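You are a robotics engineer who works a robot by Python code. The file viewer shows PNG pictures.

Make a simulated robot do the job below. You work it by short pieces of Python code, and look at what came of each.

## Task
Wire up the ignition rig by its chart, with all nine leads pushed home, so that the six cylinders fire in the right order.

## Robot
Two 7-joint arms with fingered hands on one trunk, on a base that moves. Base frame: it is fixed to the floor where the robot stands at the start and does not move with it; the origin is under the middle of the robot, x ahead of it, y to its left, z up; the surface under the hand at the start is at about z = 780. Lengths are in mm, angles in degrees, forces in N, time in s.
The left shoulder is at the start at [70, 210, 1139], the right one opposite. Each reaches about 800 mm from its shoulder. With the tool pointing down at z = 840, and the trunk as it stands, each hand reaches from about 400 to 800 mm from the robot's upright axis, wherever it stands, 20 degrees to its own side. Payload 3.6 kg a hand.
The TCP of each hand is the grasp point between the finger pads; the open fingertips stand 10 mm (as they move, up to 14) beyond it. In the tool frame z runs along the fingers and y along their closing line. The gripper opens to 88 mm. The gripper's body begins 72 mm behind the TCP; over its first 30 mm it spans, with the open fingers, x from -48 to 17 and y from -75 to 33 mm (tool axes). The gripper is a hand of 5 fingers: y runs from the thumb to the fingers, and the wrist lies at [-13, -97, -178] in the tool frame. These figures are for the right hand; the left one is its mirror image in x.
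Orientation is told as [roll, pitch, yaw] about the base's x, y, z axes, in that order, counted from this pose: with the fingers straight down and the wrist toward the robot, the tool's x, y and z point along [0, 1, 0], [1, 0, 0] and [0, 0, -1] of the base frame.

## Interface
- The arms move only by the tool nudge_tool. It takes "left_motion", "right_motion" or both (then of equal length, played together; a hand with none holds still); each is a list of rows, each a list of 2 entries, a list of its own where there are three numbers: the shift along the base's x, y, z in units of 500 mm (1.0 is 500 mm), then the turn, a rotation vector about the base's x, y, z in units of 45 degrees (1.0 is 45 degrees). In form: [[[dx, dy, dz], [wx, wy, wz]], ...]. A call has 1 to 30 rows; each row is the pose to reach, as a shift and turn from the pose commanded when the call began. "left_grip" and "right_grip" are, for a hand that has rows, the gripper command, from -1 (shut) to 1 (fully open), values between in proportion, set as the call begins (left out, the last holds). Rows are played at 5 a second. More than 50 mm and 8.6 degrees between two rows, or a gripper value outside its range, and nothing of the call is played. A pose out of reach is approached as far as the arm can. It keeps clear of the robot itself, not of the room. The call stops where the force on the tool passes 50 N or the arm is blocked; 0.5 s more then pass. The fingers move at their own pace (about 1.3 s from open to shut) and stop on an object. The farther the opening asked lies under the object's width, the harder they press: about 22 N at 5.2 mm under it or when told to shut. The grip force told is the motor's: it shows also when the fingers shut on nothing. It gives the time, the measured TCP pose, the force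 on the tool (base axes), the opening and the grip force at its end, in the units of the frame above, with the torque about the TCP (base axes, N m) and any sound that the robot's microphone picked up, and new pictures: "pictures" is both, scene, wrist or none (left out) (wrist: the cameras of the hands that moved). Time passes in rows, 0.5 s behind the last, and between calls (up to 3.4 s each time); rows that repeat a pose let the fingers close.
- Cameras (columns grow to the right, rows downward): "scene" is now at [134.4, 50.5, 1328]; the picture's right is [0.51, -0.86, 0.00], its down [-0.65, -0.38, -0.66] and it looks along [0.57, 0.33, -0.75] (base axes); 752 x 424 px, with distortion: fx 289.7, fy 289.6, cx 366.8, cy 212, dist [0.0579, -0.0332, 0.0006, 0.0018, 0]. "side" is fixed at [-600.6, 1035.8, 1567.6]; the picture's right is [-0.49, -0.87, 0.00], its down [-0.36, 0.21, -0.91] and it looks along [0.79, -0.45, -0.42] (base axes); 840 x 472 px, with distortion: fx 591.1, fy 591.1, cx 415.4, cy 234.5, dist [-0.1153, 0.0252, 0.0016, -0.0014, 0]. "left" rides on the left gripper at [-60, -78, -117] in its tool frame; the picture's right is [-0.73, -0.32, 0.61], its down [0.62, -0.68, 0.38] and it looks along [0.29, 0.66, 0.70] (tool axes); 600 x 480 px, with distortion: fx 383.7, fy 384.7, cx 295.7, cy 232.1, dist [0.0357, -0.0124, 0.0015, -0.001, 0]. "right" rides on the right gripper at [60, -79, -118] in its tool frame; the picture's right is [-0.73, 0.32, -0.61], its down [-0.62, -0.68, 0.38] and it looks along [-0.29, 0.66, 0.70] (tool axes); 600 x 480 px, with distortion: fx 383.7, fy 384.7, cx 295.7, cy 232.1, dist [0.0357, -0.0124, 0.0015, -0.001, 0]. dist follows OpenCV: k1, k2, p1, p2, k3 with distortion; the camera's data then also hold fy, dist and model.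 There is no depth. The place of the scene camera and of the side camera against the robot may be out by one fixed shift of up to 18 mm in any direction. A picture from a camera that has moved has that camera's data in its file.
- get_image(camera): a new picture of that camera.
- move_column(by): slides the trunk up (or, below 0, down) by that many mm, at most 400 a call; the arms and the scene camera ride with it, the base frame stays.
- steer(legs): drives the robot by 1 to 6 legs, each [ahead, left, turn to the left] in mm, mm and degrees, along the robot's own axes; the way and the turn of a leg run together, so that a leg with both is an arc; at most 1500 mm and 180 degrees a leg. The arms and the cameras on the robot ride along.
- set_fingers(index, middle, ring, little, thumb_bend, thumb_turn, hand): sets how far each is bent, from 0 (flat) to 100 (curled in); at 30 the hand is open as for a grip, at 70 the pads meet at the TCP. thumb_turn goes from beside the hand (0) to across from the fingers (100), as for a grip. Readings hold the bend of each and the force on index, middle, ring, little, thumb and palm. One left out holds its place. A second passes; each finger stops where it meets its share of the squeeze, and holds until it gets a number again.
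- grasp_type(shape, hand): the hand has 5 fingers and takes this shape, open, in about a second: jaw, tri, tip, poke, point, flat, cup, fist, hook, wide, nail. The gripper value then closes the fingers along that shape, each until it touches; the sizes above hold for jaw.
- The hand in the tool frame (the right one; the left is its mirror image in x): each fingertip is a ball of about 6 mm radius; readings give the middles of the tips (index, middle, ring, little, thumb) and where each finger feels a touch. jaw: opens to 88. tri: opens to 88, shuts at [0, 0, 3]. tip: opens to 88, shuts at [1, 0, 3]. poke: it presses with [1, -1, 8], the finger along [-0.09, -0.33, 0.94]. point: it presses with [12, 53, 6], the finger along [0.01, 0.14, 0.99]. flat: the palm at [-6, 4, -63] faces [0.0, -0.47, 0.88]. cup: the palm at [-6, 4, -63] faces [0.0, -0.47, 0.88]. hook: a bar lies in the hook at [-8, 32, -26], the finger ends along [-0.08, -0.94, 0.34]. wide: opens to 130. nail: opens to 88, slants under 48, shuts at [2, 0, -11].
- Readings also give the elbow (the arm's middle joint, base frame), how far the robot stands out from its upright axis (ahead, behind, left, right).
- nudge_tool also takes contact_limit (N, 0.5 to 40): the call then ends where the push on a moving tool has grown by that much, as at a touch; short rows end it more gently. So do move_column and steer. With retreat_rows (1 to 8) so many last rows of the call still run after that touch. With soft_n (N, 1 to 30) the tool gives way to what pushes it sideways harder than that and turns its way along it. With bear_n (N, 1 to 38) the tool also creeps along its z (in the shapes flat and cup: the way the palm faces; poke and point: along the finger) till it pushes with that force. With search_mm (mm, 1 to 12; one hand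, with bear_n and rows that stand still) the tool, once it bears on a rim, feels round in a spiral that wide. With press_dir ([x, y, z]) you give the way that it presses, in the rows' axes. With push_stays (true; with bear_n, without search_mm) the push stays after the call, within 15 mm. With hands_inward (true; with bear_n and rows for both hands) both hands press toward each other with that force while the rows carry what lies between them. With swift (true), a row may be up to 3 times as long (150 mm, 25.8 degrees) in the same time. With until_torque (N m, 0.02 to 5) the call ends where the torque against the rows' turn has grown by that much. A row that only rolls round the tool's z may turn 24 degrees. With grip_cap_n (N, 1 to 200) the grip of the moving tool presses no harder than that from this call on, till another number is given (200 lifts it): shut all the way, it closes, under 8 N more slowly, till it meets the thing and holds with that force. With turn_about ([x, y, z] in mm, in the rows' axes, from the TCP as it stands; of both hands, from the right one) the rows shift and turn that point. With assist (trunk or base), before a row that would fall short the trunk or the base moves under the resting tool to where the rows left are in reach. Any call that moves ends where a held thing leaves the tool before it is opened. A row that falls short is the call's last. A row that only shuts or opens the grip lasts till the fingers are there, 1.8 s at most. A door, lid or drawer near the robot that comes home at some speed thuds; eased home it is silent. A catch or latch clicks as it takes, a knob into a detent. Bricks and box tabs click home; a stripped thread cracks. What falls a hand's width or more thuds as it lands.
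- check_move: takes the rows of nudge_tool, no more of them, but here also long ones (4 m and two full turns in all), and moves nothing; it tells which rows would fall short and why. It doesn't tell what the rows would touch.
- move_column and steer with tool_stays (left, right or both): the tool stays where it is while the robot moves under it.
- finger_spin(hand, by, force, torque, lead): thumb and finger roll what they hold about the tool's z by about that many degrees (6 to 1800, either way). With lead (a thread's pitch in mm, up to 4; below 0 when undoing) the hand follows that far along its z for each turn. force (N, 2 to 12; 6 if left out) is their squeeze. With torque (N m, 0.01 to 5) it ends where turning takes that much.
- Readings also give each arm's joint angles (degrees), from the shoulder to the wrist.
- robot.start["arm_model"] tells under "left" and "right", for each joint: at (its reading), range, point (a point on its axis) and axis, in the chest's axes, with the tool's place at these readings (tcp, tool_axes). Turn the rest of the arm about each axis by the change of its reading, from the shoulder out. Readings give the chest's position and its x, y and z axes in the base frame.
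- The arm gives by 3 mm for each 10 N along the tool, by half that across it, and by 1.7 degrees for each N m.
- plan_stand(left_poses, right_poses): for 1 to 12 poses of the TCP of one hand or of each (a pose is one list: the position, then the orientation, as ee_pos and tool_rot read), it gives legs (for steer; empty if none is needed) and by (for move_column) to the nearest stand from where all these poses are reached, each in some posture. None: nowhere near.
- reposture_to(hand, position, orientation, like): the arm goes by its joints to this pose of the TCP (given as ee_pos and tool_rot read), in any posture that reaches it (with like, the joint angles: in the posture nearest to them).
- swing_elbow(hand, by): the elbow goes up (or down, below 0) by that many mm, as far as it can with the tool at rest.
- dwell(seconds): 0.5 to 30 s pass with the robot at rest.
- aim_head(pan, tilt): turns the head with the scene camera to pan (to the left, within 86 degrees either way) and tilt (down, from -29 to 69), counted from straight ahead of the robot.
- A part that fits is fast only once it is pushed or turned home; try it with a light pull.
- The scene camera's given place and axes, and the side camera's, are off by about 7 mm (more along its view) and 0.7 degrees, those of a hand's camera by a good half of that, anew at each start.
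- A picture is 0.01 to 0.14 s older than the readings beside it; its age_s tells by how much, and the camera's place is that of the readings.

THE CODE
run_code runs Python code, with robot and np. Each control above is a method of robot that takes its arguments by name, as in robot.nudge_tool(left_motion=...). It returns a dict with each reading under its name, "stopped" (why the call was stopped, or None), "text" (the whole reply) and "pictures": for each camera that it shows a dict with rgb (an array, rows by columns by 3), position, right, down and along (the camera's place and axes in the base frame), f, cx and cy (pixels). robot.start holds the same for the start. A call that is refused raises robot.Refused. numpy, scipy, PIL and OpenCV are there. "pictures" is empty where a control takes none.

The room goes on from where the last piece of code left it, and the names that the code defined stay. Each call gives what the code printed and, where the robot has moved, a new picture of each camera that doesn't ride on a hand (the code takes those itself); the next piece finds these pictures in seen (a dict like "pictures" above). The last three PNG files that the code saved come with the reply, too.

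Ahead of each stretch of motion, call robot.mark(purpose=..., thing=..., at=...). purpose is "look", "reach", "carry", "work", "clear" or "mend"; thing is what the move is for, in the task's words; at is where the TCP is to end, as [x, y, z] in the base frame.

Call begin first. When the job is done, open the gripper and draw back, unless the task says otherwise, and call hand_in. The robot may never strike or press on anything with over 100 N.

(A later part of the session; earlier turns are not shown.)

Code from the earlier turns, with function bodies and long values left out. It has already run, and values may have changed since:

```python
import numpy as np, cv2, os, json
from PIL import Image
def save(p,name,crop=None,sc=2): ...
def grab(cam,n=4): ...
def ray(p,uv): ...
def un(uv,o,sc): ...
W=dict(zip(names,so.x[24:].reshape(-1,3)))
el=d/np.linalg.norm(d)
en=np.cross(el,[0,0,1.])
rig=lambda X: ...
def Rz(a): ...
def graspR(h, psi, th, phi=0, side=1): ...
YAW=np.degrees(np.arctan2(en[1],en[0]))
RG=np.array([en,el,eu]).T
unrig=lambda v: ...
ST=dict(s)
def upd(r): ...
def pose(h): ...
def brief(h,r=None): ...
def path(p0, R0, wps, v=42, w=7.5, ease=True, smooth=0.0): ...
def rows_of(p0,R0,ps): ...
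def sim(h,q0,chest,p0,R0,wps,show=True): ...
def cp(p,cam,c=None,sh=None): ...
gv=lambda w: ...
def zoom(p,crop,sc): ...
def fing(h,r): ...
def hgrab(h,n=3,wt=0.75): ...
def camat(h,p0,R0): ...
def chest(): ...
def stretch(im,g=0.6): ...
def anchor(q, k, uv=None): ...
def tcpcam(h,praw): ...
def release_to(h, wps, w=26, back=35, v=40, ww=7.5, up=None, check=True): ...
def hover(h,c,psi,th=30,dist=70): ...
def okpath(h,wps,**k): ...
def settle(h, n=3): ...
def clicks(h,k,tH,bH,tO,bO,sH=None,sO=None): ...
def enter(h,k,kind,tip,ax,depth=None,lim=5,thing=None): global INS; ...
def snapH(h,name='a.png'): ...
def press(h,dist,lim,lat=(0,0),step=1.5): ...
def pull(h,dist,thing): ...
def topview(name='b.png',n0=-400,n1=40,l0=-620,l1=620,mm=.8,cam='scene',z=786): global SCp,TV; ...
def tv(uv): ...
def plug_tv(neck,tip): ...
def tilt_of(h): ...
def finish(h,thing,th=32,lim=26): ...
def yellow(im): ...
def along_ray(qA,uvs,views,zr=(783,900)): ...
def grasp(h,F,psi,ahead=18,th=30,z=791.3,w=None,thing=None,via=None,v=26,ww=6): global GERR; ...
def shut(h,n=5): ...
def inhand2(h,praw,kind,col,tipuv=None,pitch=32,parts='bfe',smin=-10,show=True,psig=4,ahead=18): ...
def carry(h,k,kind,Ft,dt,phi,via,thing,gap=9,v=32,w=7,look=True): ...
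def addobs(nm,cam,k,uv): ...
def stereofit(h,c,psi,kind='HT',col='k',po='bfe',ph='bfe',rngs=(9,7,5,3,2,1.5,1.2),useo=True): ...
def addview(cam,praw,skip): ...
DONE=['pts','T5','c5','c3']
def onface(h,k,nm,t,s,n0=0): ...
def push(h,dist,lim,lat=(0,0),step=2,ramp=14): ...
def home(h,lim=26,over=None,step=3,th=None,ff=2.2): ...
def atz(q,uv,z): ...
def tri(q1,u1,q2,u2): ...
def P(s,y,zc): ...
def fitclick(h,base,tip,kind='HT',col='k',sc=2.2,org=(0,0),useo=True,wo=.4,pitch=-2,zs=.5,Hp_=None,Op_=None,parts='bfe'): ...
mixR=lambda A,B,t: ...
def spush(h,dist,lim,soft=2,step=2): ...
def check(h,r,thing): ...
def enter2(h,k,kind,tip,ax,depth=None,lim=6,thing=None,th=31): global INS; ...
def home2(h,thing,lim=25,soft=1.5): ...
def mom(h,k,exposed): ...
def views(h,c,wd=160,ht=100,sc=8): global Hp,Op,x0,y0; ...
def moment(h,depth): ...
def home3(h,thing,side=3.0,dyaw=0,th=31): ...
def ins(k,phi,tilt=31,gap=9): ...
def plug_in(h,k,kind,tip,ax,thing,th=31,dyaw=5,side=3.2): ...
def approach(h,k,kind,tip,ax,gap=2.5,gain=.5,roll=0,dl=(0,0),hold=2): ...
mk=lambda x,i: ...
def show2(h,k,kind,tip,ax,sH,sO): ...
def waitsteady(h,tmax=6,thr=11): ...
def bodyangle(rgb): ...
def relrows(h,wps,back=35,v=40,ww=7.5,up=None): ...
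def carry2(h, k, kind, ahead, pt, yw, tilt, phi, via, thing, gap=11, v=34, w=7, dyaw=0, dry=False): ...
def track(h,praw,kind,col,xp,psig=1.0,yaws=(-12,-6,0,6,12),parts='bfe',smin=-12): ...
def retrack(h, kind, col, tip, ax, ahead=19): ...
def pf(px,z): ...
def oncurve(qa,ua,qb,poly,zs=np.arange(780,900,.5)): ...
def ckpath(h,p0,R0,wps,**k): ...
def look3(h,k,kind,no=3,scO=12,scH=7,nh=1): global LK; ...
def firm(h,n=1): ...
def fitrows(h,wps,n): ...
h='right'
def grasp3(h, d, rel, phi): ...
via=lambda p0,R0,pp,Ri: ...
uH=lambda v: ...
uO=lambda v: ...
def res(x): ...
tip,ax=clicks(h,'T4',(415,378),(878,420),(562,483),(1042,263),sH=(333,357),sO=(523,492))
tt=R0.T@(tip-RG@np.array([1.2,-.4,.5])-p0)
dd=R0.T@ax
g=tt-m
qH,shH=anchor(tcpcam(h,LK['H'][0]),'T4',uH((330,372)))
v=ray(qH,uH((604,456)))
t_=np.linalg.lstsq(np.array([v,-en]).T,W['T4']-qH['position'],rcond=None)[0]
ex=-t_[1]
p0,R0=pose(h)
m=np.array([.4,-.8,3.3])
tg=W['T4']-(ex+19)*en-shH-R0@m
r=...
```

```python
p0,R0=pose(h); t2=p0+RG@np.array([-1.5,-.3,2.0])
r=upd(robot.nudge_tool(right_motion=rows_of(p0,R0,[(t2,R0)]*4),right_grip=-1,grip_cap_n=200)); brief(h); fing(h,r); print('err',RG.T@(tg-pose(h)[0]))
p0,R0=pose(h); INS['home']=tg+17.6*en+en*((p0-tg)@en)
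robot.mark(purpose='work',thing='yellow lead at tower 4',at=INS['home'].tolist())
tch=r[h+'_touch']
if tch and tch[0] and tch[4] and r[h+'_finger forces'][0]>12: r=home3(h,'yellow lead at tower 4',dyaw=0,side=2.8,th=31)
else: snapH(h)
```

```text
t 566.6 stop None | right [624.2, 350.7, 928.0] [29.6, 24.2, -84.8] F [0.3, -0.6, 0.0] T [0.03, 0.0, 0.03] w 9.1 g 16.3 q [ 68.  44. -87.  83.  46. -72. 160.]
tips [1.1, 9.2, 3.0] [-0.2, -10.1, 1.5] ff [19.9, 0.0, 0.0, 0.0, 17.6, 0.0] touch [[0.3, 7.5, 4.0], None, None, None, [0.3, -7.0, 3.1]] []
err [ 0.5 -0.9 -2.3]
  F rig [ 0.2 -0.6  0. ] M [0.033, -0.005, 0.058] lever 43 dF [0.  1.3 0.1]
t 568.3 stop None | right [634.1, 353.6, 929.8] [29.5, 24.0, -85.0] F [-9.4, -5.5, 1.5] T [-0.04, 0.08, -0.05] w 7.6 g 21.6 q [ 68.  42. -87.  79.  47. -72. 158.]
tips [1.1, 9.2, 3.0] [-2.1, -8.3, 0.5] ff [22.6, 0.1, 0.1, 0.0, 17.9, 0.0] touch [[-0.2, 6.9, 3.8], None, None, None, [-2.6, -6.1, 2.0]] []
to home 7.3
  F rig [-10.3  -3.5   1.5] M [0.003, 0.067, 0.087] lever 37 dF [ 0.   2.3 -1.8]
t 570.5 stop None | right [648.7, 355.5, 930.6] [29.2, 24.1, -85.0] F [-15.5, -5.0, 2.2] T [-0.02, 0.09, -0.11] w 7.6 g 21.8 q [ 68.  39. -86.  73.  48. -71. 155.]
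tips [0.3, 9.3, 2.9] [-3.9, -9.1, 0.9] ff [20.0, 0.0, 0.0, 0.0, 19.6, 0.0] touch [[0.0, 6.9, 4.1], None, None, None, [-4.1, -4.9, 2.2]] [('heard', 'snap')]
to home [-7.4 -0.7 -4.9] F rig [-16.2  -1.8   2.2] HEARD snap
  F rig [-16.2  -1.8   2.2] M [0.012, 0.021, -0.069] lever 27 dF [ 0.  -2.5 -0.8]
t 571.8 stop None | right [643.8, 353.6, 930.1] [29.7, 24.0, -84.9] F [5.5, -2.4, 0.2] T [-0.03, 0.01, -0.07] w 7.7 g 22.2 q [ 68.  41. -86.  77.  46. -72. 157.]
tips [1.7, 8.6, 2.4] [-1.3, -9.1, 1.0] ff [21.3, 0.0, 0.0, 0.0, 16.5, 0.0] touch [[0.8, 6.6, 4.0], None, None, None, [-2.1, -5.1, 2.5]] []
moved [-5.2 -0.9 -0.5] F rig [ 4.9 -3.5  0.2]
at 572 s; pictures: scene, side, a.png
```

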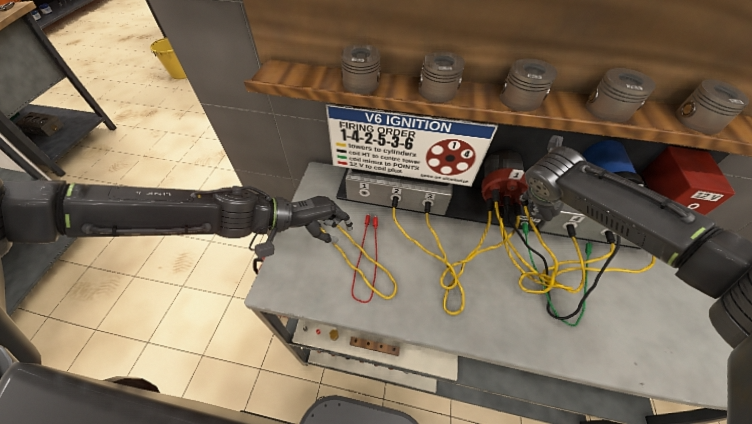

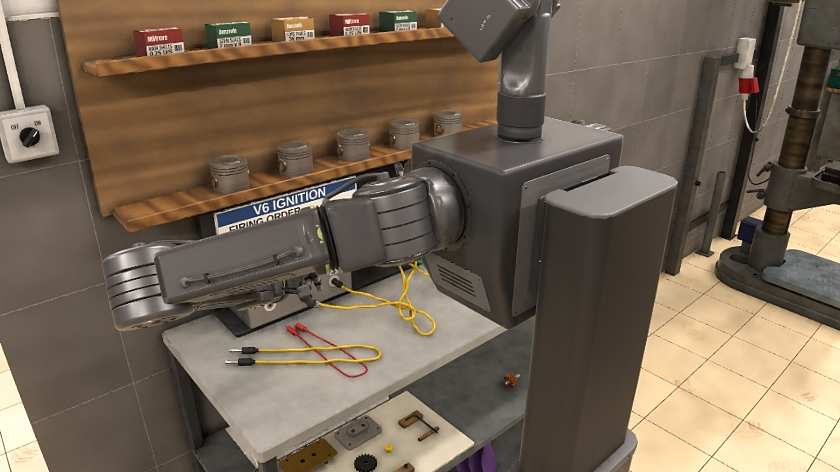

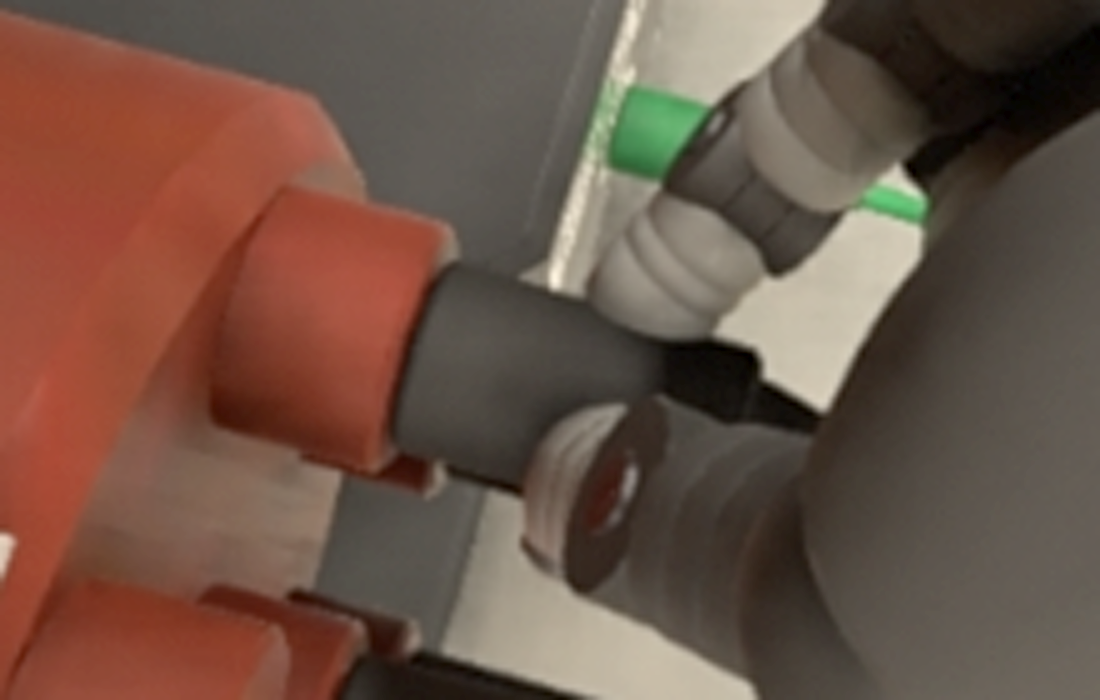

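```python
DONE.append('T4')
topview('b.png',-350,30,-450,130,.4)
h='right'; Q0=unrig([-152,-213,782]); p0,R0=pose(h)
Rq=graspR(h,YAW+90-15,20,-15); hv=(Q0-Rq[:,2]*60,Rq); print(rig(hv[0]),RG.T@Rq)
wps=[(unrig([-105,-115,1000]),mixR(R0,Rq,.3)),(unrig([-170,-250,975]),mixR(R0,Rq,.75)),(unrig([-178,-255,890]),Rq),hv]
sim(h,ST['right_joint angles'],chest(),p0,R0,[(p0-35*R0[:,2],R0)]+wps+[(Q0+[0,0,10],Rq),(unrig([-265,-300,792]),Rq)])
rows=relrows(h,wps); print(len(rows),robot.check_move(right_motion=rows)['text'][:40])
```

```text
[-171.4 -229.   836.5] [[ 0.2  0.9  0.3]
 [ 0.9 -0.2  0.3]
 [ 0.3  0.3 -0.9]]
[-38.4 -44.7 957.9] err 0.0 worst 0.0 margin 4 [ 67.  46. -82.  85.  46. -77. 157.] elbow [ 286. -413.  -86.]
[-105. -115. 1000.] err 0.0 worst 0.0 margin 11 [ 59.  68. -73. 108.  38. -70. 138.] elbow [ 191. -487.  -65.]
[-170. -250.  975.] err 0.0 worst 0.0 margin 45 [ 25.  92. -57.  99.  26. -13. 102.] elbow [  90. -519.   -9.]
[-178. -255.  890.] err 0.0 worst 0.0 margin 61 [  3.  78. -38.  83.   6.   4.  95.] elbow [  96. -509.  -80.]
[-171.4 -229.   836.5] err 0.0 worst 0.0 margin 67 [  6.  68. -40.  77.  12.   3.  83.] elbow [ 105. -490. -129.]
[-152. -213.  792.] err 0.0 worst 0.0 margin 63 [ 14.  59. -47.  65.  14.   5.  76.] elbow [ 132. -464. -166.]
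[-265. -300.  792.] err 0.0 worst 0.0 margin 58 [ -8.  69. -36.  64.  28.  23.  67.] elbow [  73. -491. -131.]
19 every row is in reach
right fingertips a
at 572 s; pictures: scene, side, b.png
```

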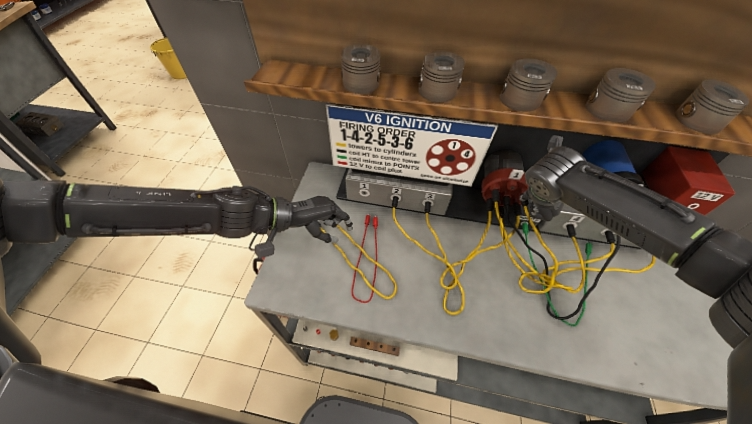

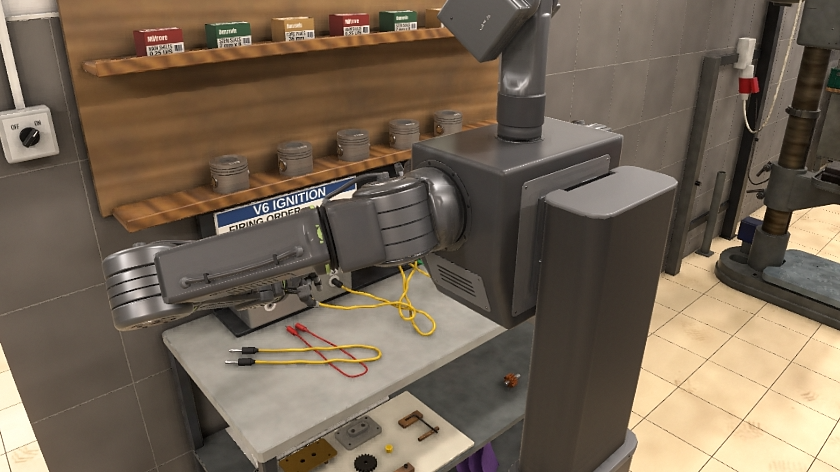

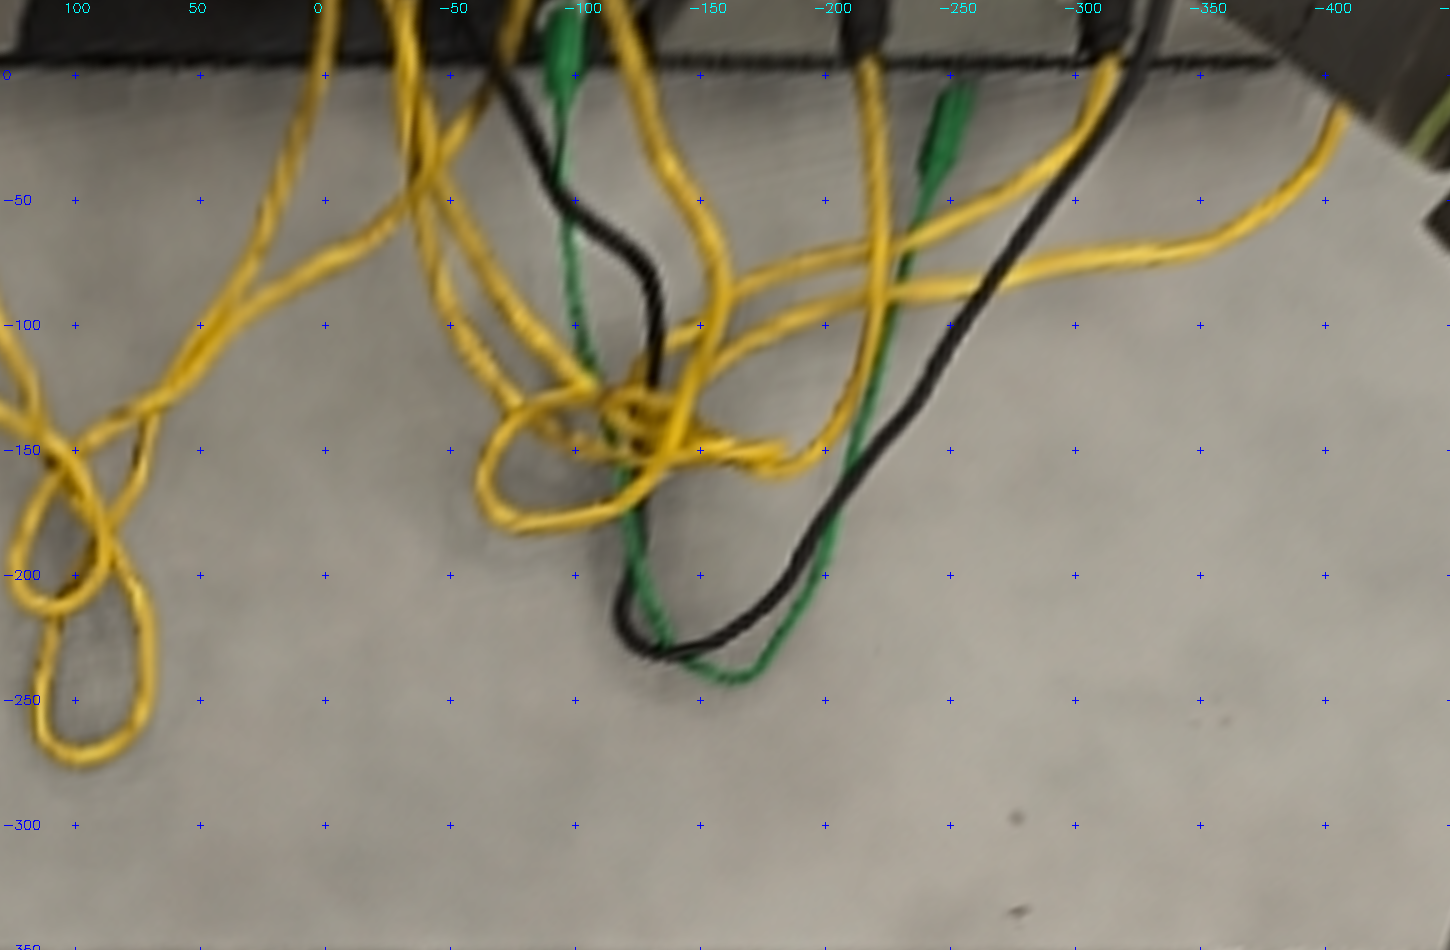

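```python
robot.mark(purpose='reach',thing='cord of the green lead',at=hv[0].tolist())
r=release_to(h,wps,w=24)
Hp=hgrab(h,2); save(Hp['rgb'],'a.png',sc=2.2)
Op=hgrab('left',3); Image.fromarray(stretch(zoom(Op,(350,40,590,200),5.5),.7)).save('b.png')
```

```text
t 577.8 stop None | right [531.5, 132.7, 838.2] [19.7, -14.4, -3.5] F [0.0, 0.6, 0.6] T [-0.04, 0.02, 0.02] w 23.9 g 0.1 q [  2.  66. -32.  78. -59.   3. 151.]
at 578 s; pictures: scene, side, a.png, b.png
```

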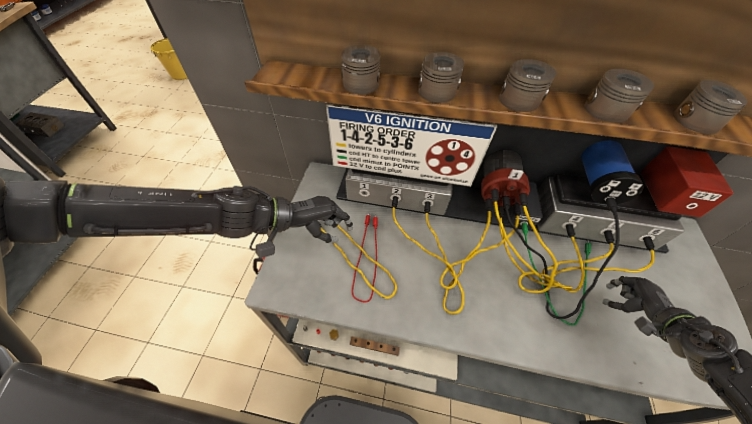

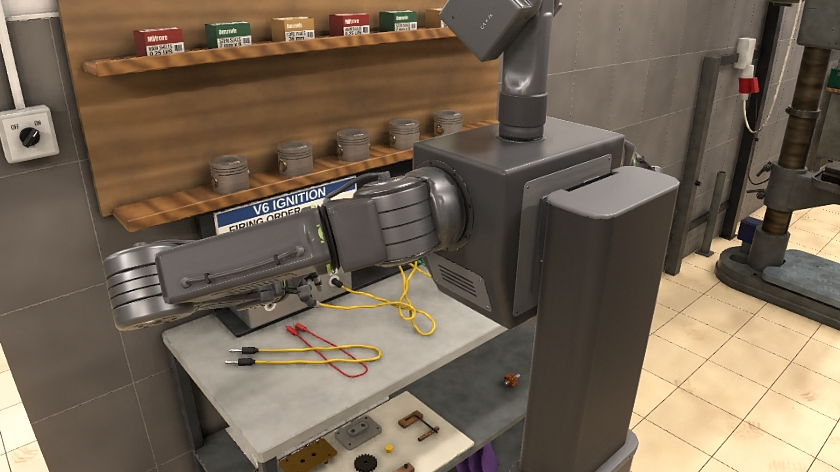

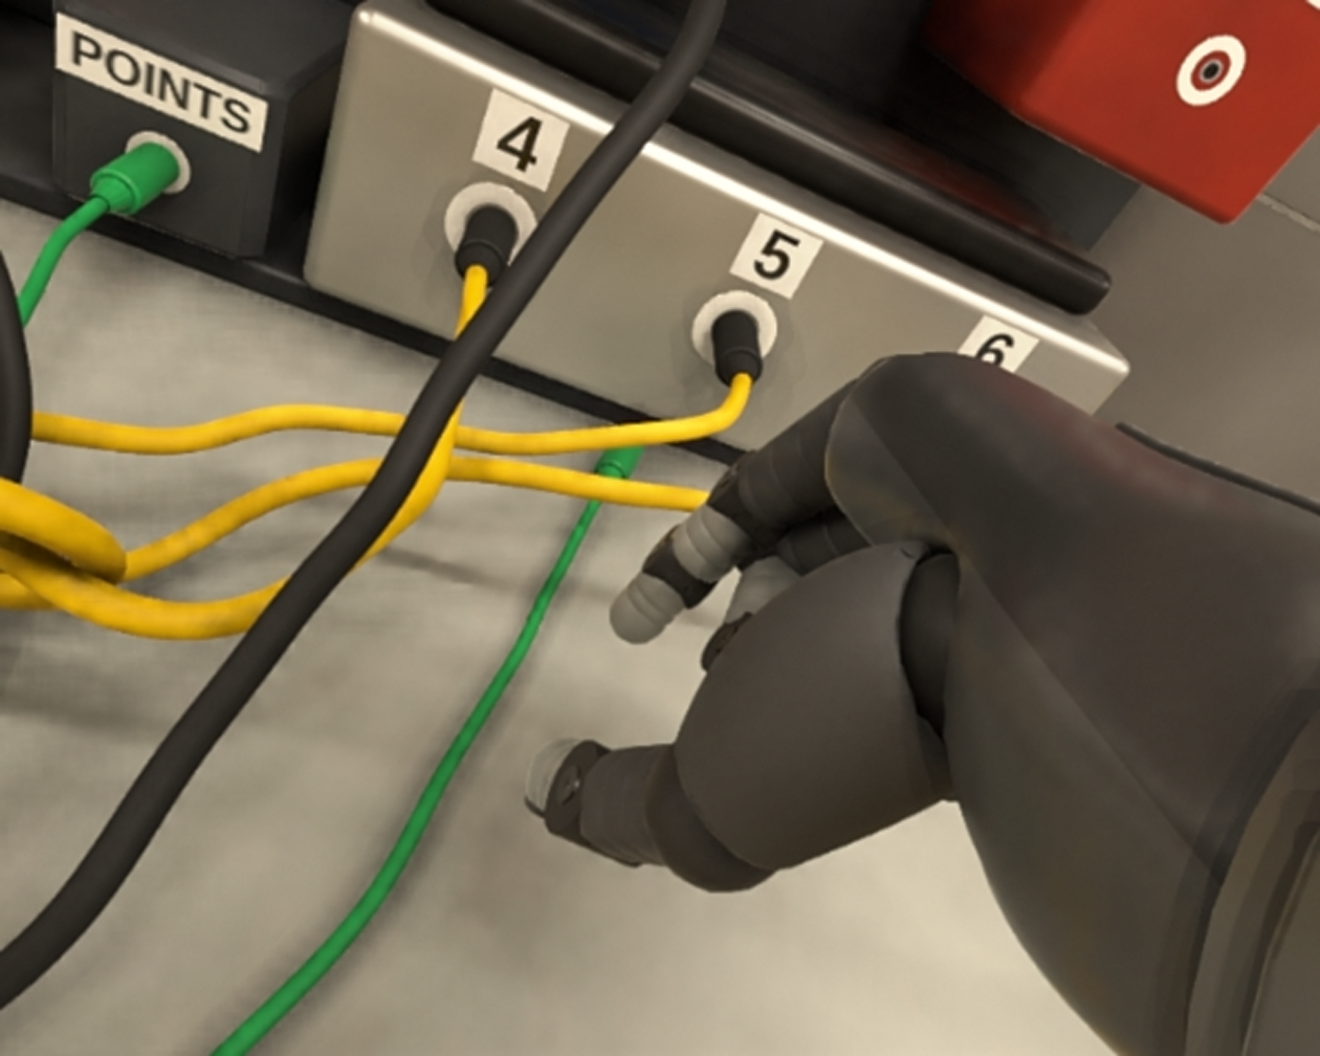

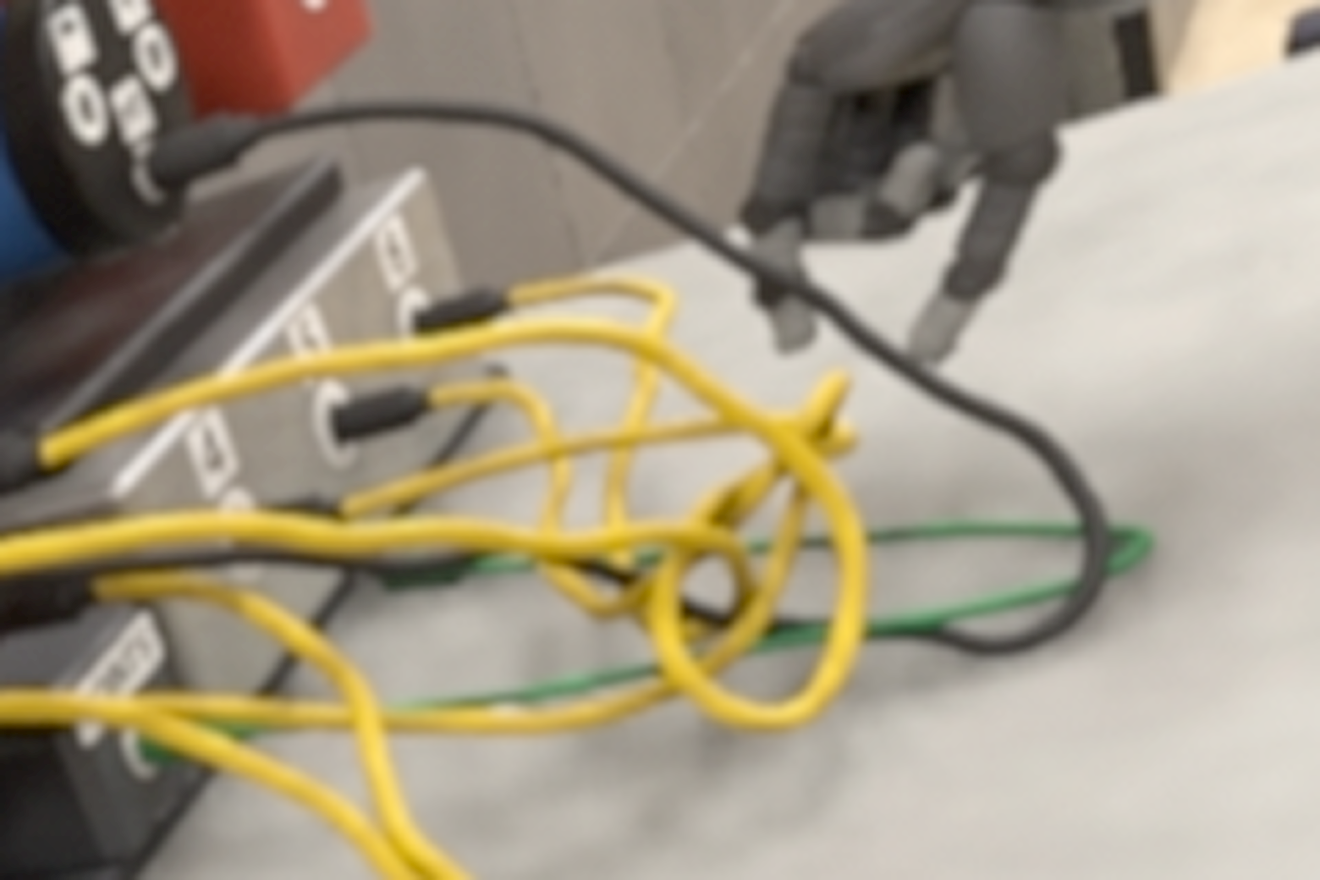

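```python
qH=tcpcam(h,Hp); qO=tcpcam('left',Op); qS=cp(grab('scene',3),'scene')
polyG=[un(p,(350,40),5.5) for p in [(470,566),(640,555),(790,543),(870,536),(960,529),(1050,528),(1130,532)]]
for p in [(592,510),(530,630),(480,715),(440,780),(400,855),(345,935),(230,1046)]:
    print(rig(atz(qH,un(p,(0,0),2.2),782)),oncurve(qH,un(p,(0,0),2.2),qO,polyG,zs=np.arange(776,810,.5)))
polyD=[un(p,(350,40),5.5) for p in [(622,555),(612,500),(622,440),(645,380),(655,330),(672,300)]]
for p in [(370,470),(480,468),(600,487),(700,502)]: print('D',oncurve(qH,un(p,(0,0),2.2),qO,polyD))
```

```text
[ -51.1 -240.   782. ] (array([ -55.7, -238.8,  785.5]), np.float64(0.3))
[-112.1 -224.7  782. ] (array([-113. , -224.5,  783. ]), np.float64(0.2))
[-143.7 -215.5  782. ] (array([-144.4, -215.3,  783. ]), np.float64(0.1))
[-163.2 -209.5  782. ] (array([-163.9, -209.3,  783. ]), np.float64(0.1))
[-181.8 -204.8  782. ] (array([-181.8, -204.8,  782. ]), np.float64(0.3))
[-198.7 -198.5  782. ] (array([-198.7, -198.5,  782. ]), np.float64(0.2))
[-218.4 -185.7  782. ] (array([-218.9, -185.7,  783.5]), np.float64(0.1))
D (array([-116.6, -173.2,  822. ]), np.float64(0.1))
D (array([-115.3, -196. ,  831.5]), np.float64(0.1))
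D (array([-116. , -223.3,  838. ]), np.float64(0.1))
D (array([-113.9, -247.5,  842. ]), np.float64(0.1))
at 578 s; pictures: none, as the robot has not moved
```

```python
p0,R0=pose(h); mt=np.array([-.2,-4.5,4.2]); Q0=unrig([-156,-211.7,793.5]); tq=Q0-Rq@mt
robot.mark(purpose='reach',thing='cord of the green lead',at=tq.tolist())
ps=path(p0,R0,[(tq+[0,0,16]-4*en-3*el,Rq),(tq+[0,0,2],Rq)],v=14,w=5,smooth=.5)+[(tq,Rq)]
r=upd(robot.nudge_tool(right_motion=rows_of(p0,R0,ps),right_grip=-1,grip_cap_n=12)); brief(h); fing(h,r); print('err',RG.T@(tq-pose(h)[0]))
p0,R0=pose(h); th_=p0+R0@np.array(r[h+'_fingertips'][4]); print('thumb',rig(th_),'index',rig(p0+R0@np.array(r[h+'_fingertips'][0])))
Hp=hgrab(h,2); Image.fromarray(stretch(zoom(Hp,(160,200,380,420),5),.7)).save('a.png')
```

```text
t 579.6 stop None | right [548.8, 149.8, 797.4] [19.9, -15.0, -3.7] F [-0.3, -0.8, 0.2] T [-0.03, 0.02, 0.02] w 0.0 g 12.2 q [  6.  54. -30.  66. -61.   8. 142.]
tips [2.3, 3.9, 2.4] [-2.6, -2.2, 1.7] ff [0.0, 0.0, 0.0, 0.1, 0.0, 0.1] touch None []
err [0.5 1.3 1.1]
thumb [-155.6 -216.5  794.4] index [-148.9 -213.3  797. ]
at 580 s; pictures: scene, side, a.png
```

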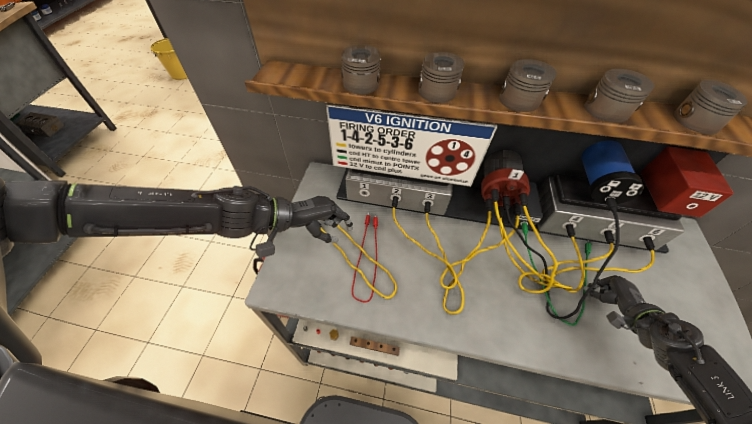

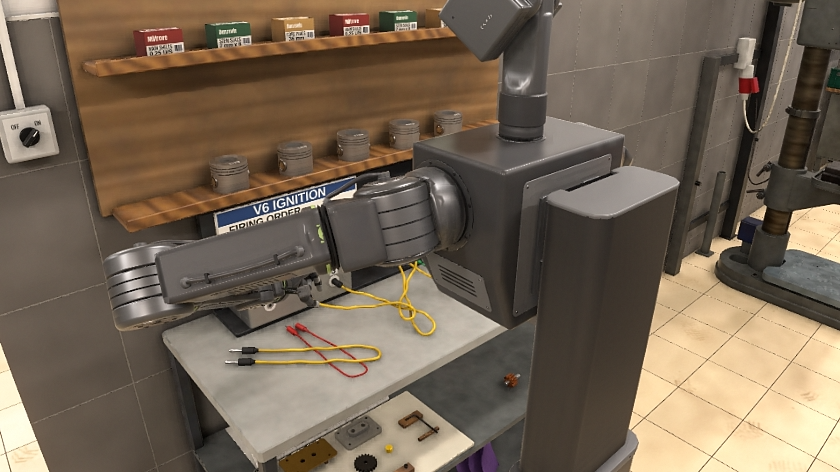

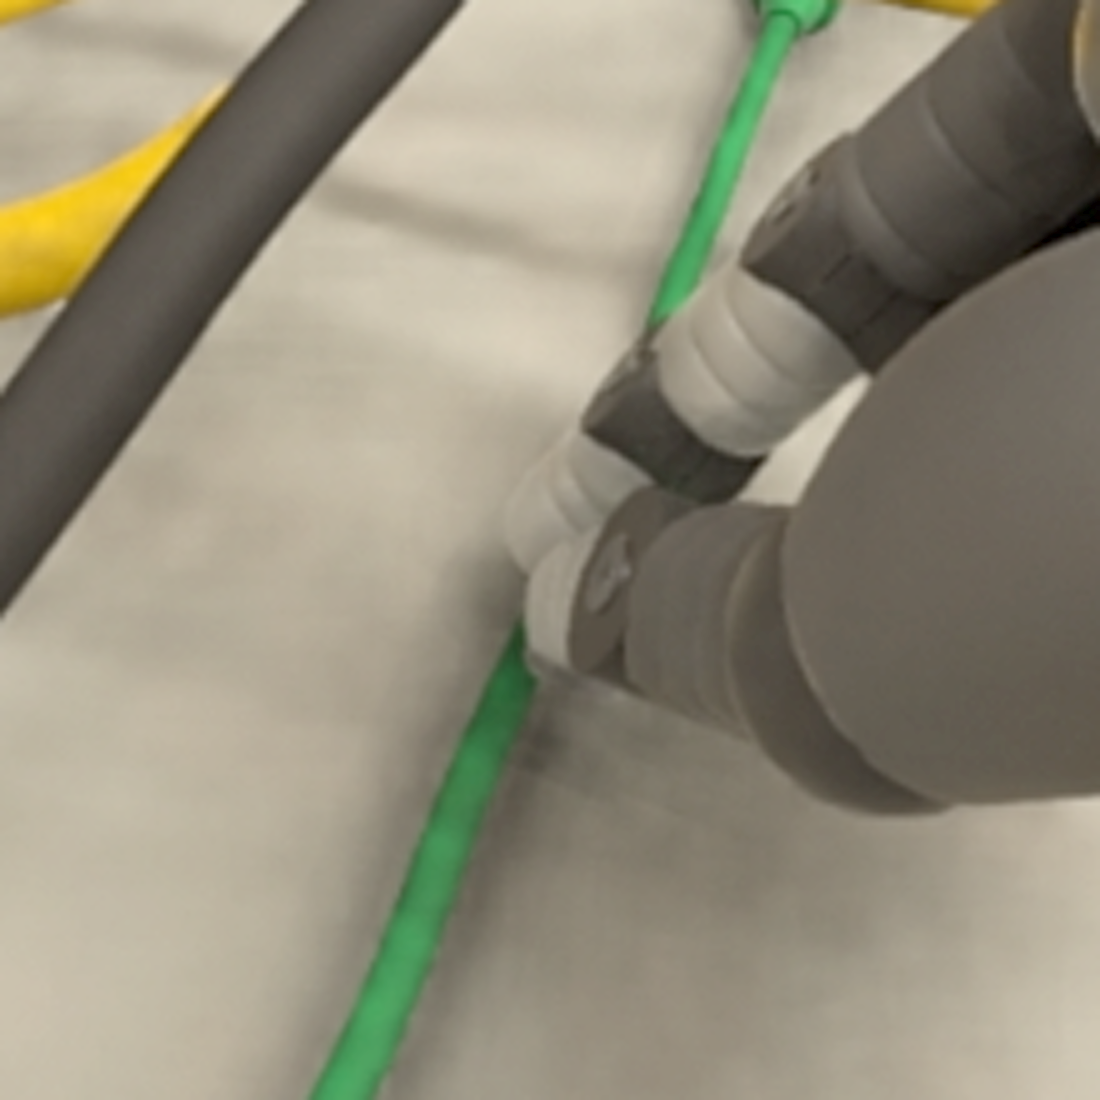

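```python
p0,R0=pose(h); mt=np.array([-2.6,-2.2,2.5]); a0=p0+R0@mt+4.6*el+[0,0,-1.2]; a1=unrig([-262,-296,0]); a1[2]=a0[2]
R1=Rz(-25)@R0; robot.mark(purpose='work',thing='cord of the green lead',at=(a1-R1@mt).tolist())
ps=[(a0-R0@mt,R0)]*4
mid=path(a0,R0,[(a0-35*en-12*el,mixR(R0,R1,.2)),(a1,R1)],v=14,w=4,smooth=.8); ps+=[(p-R@mt,R) for p,R in mid]
r=upd(robot.nudge_tool(right_motion=rows_of(p0,R0,ps),bear_n=3.5,press_dir=[0,0,-1])); brief(h); fing(h,r)
Hp=hgrab(h,2); save(Hp['rgb'],'a.png',sc=2.2); topview('b.png',-350,30,-450,130,.4)
```

```text
t 583.4 stop None | right [460.6, 53.3, 792.8] [20.4, -15.2, -28.4] F [0.9, 2.1, 3.0] T [-0.01, -0.02, -0.01] w 0.0 g 12.3 q [-20.  64. -22.  80. -47. -18. 150.]
tips [2.5, -0.5, 1.5] [-5.6, 2.6, 0.1] ff [0.1, 0.0, 0.0, 0.0, 0.0, 0.0] touch None []
at 586 s; pictures: scene, side, a.png, b.png
```

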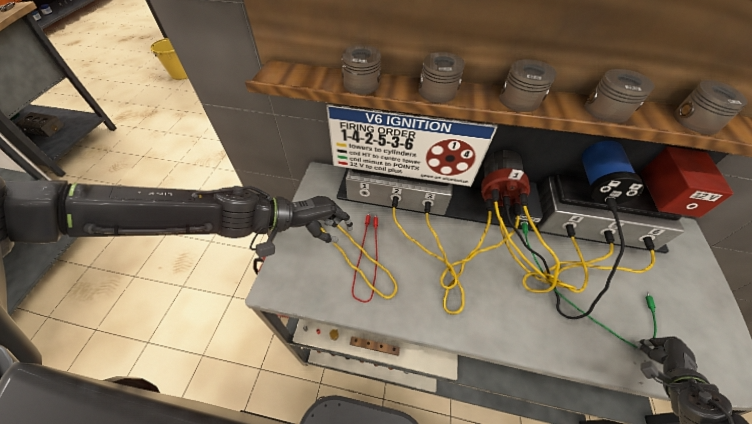

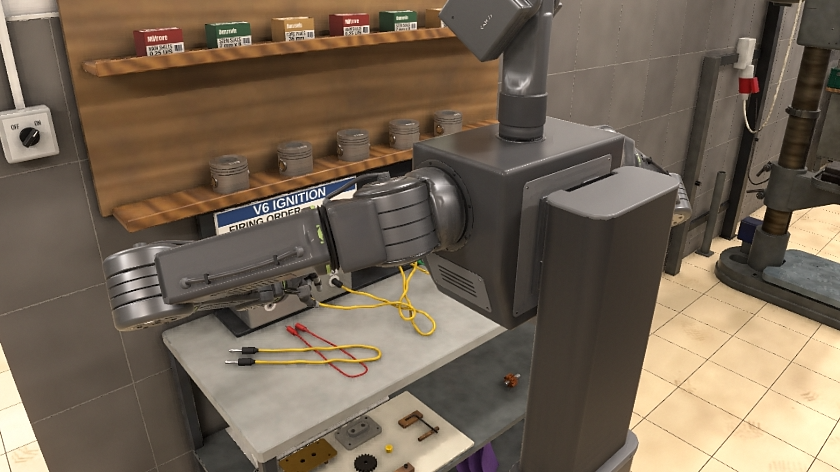

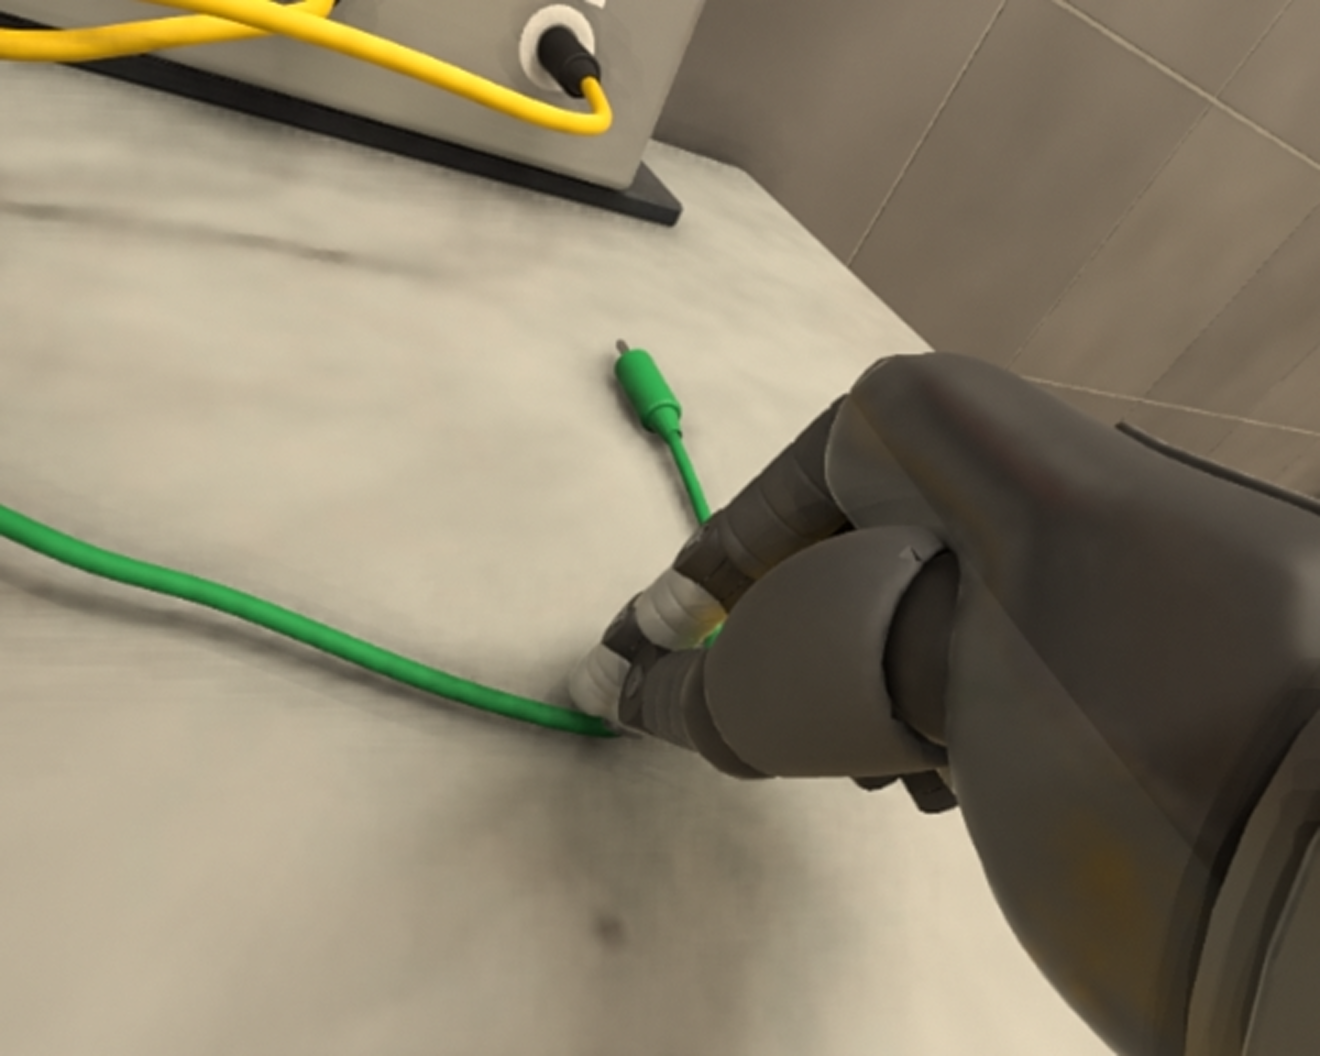

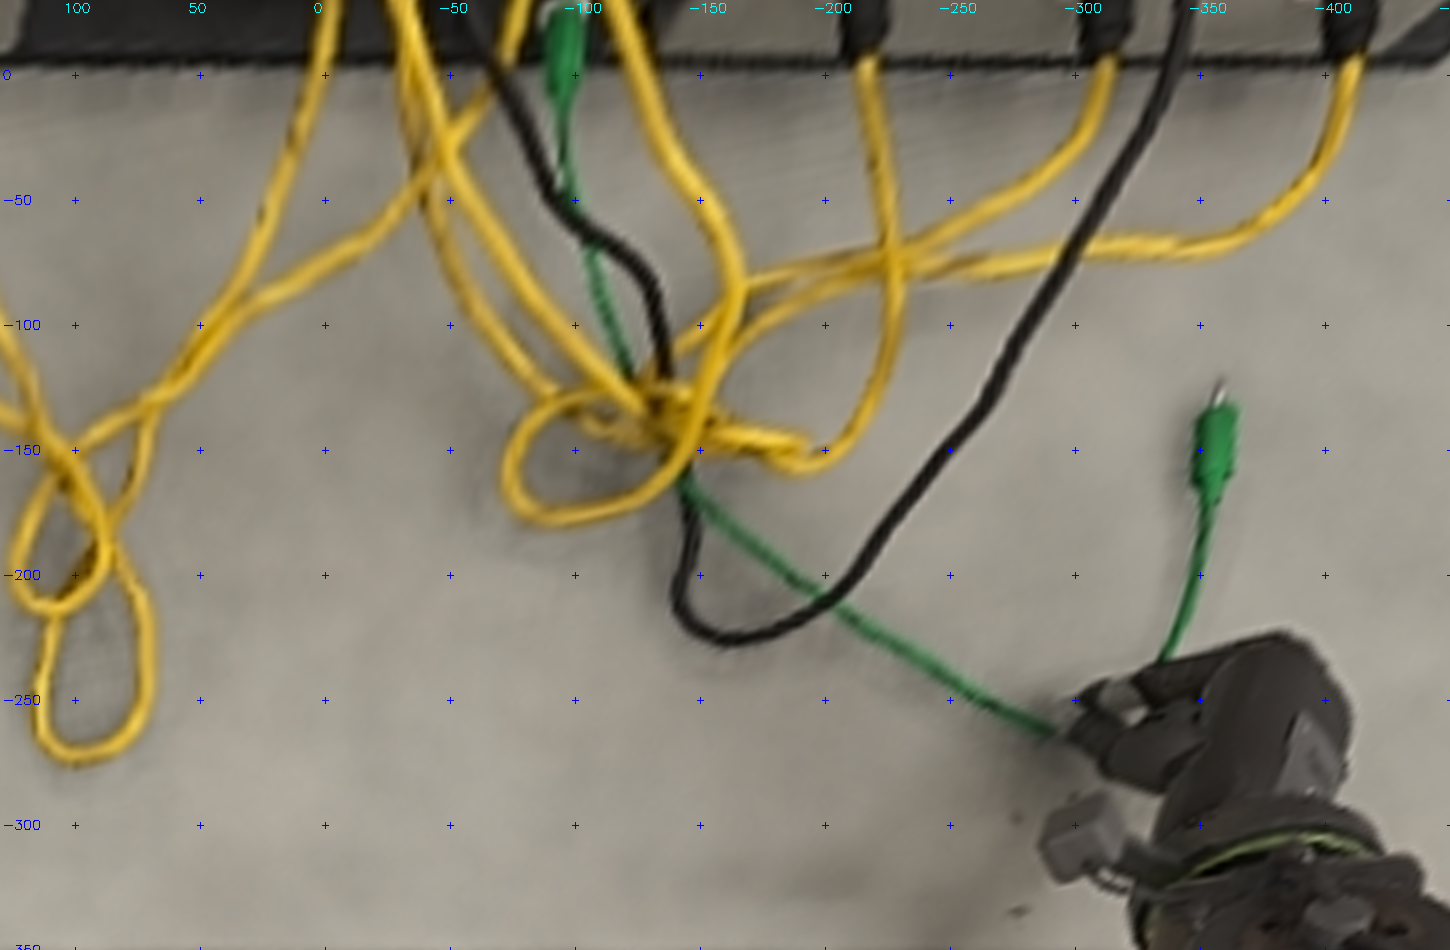

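```python
p0,R0=pose(h); TH=27; c=unrig([-160,-362,787]); hv=hover(h,c,YAW-15,th=TH,dist=72)
wps=[(p0+[0,0,3]+3*el,R0),(p0+[0,0,25],mixR(R0,hv[1],.12)),hv]
sim(h,ST['right_joint angles'],chest(),p0,R0,wps); print(okpath(h,wps,v=20))
robot.mark(purpose='reach',thing='free plug of the green lead',at=hv[0].tolist())
ps=[(p0+[0,0,1.5]+2*el,R0),(p0+[0,0,3.5]+4*el,R0)]+path(p0+[0,0,3.5]+4*el,R0,wps[1:],v=24,w=7,smooth=.7)
r=upd(robot.nudge_tool(right_motion=rows_of(p0,R0,ps),right_grip=gv(24))); brief(h)
Hp=settle(h); save(Hp['rgb'],'a.png',sc=2.2); topview('b.png',-350,30,-560,20,.4)
```

```text
[-259.4 -288.9  795.8] err 0.0 worst 0.0 margin 41 [-25.  55.  -5.  82. -24. -13. 114.] elbow [  19. -461. -175.]
[-259.4 -291.9  817.8] err 0.0 worst 0.0 margin 37 [-29.  53.   3.  88.  -9. -20. 101.] elbow [   6. -457. -177.]
[-191.6 -353.5  851.2] err 0.0 worst 0.0 margin 22 [ 19.  12.  40.  74. -30. -59.  79.] elbow [ 186. -292. -274.]
(11, 'every row is in reach')
t 591.0 stop None | right [539.3, 4.0, 849.8] [26.3, 0.1, -93.6] F [-0.1, 0.1, 0.1] T [0.05, -0.01, -0.02] w 22.5 g 0.0 q [ 12.  57. -25.  74.  13. -67. 131.]
at 591 s; pictures: scene, side, a.png, b.png
```

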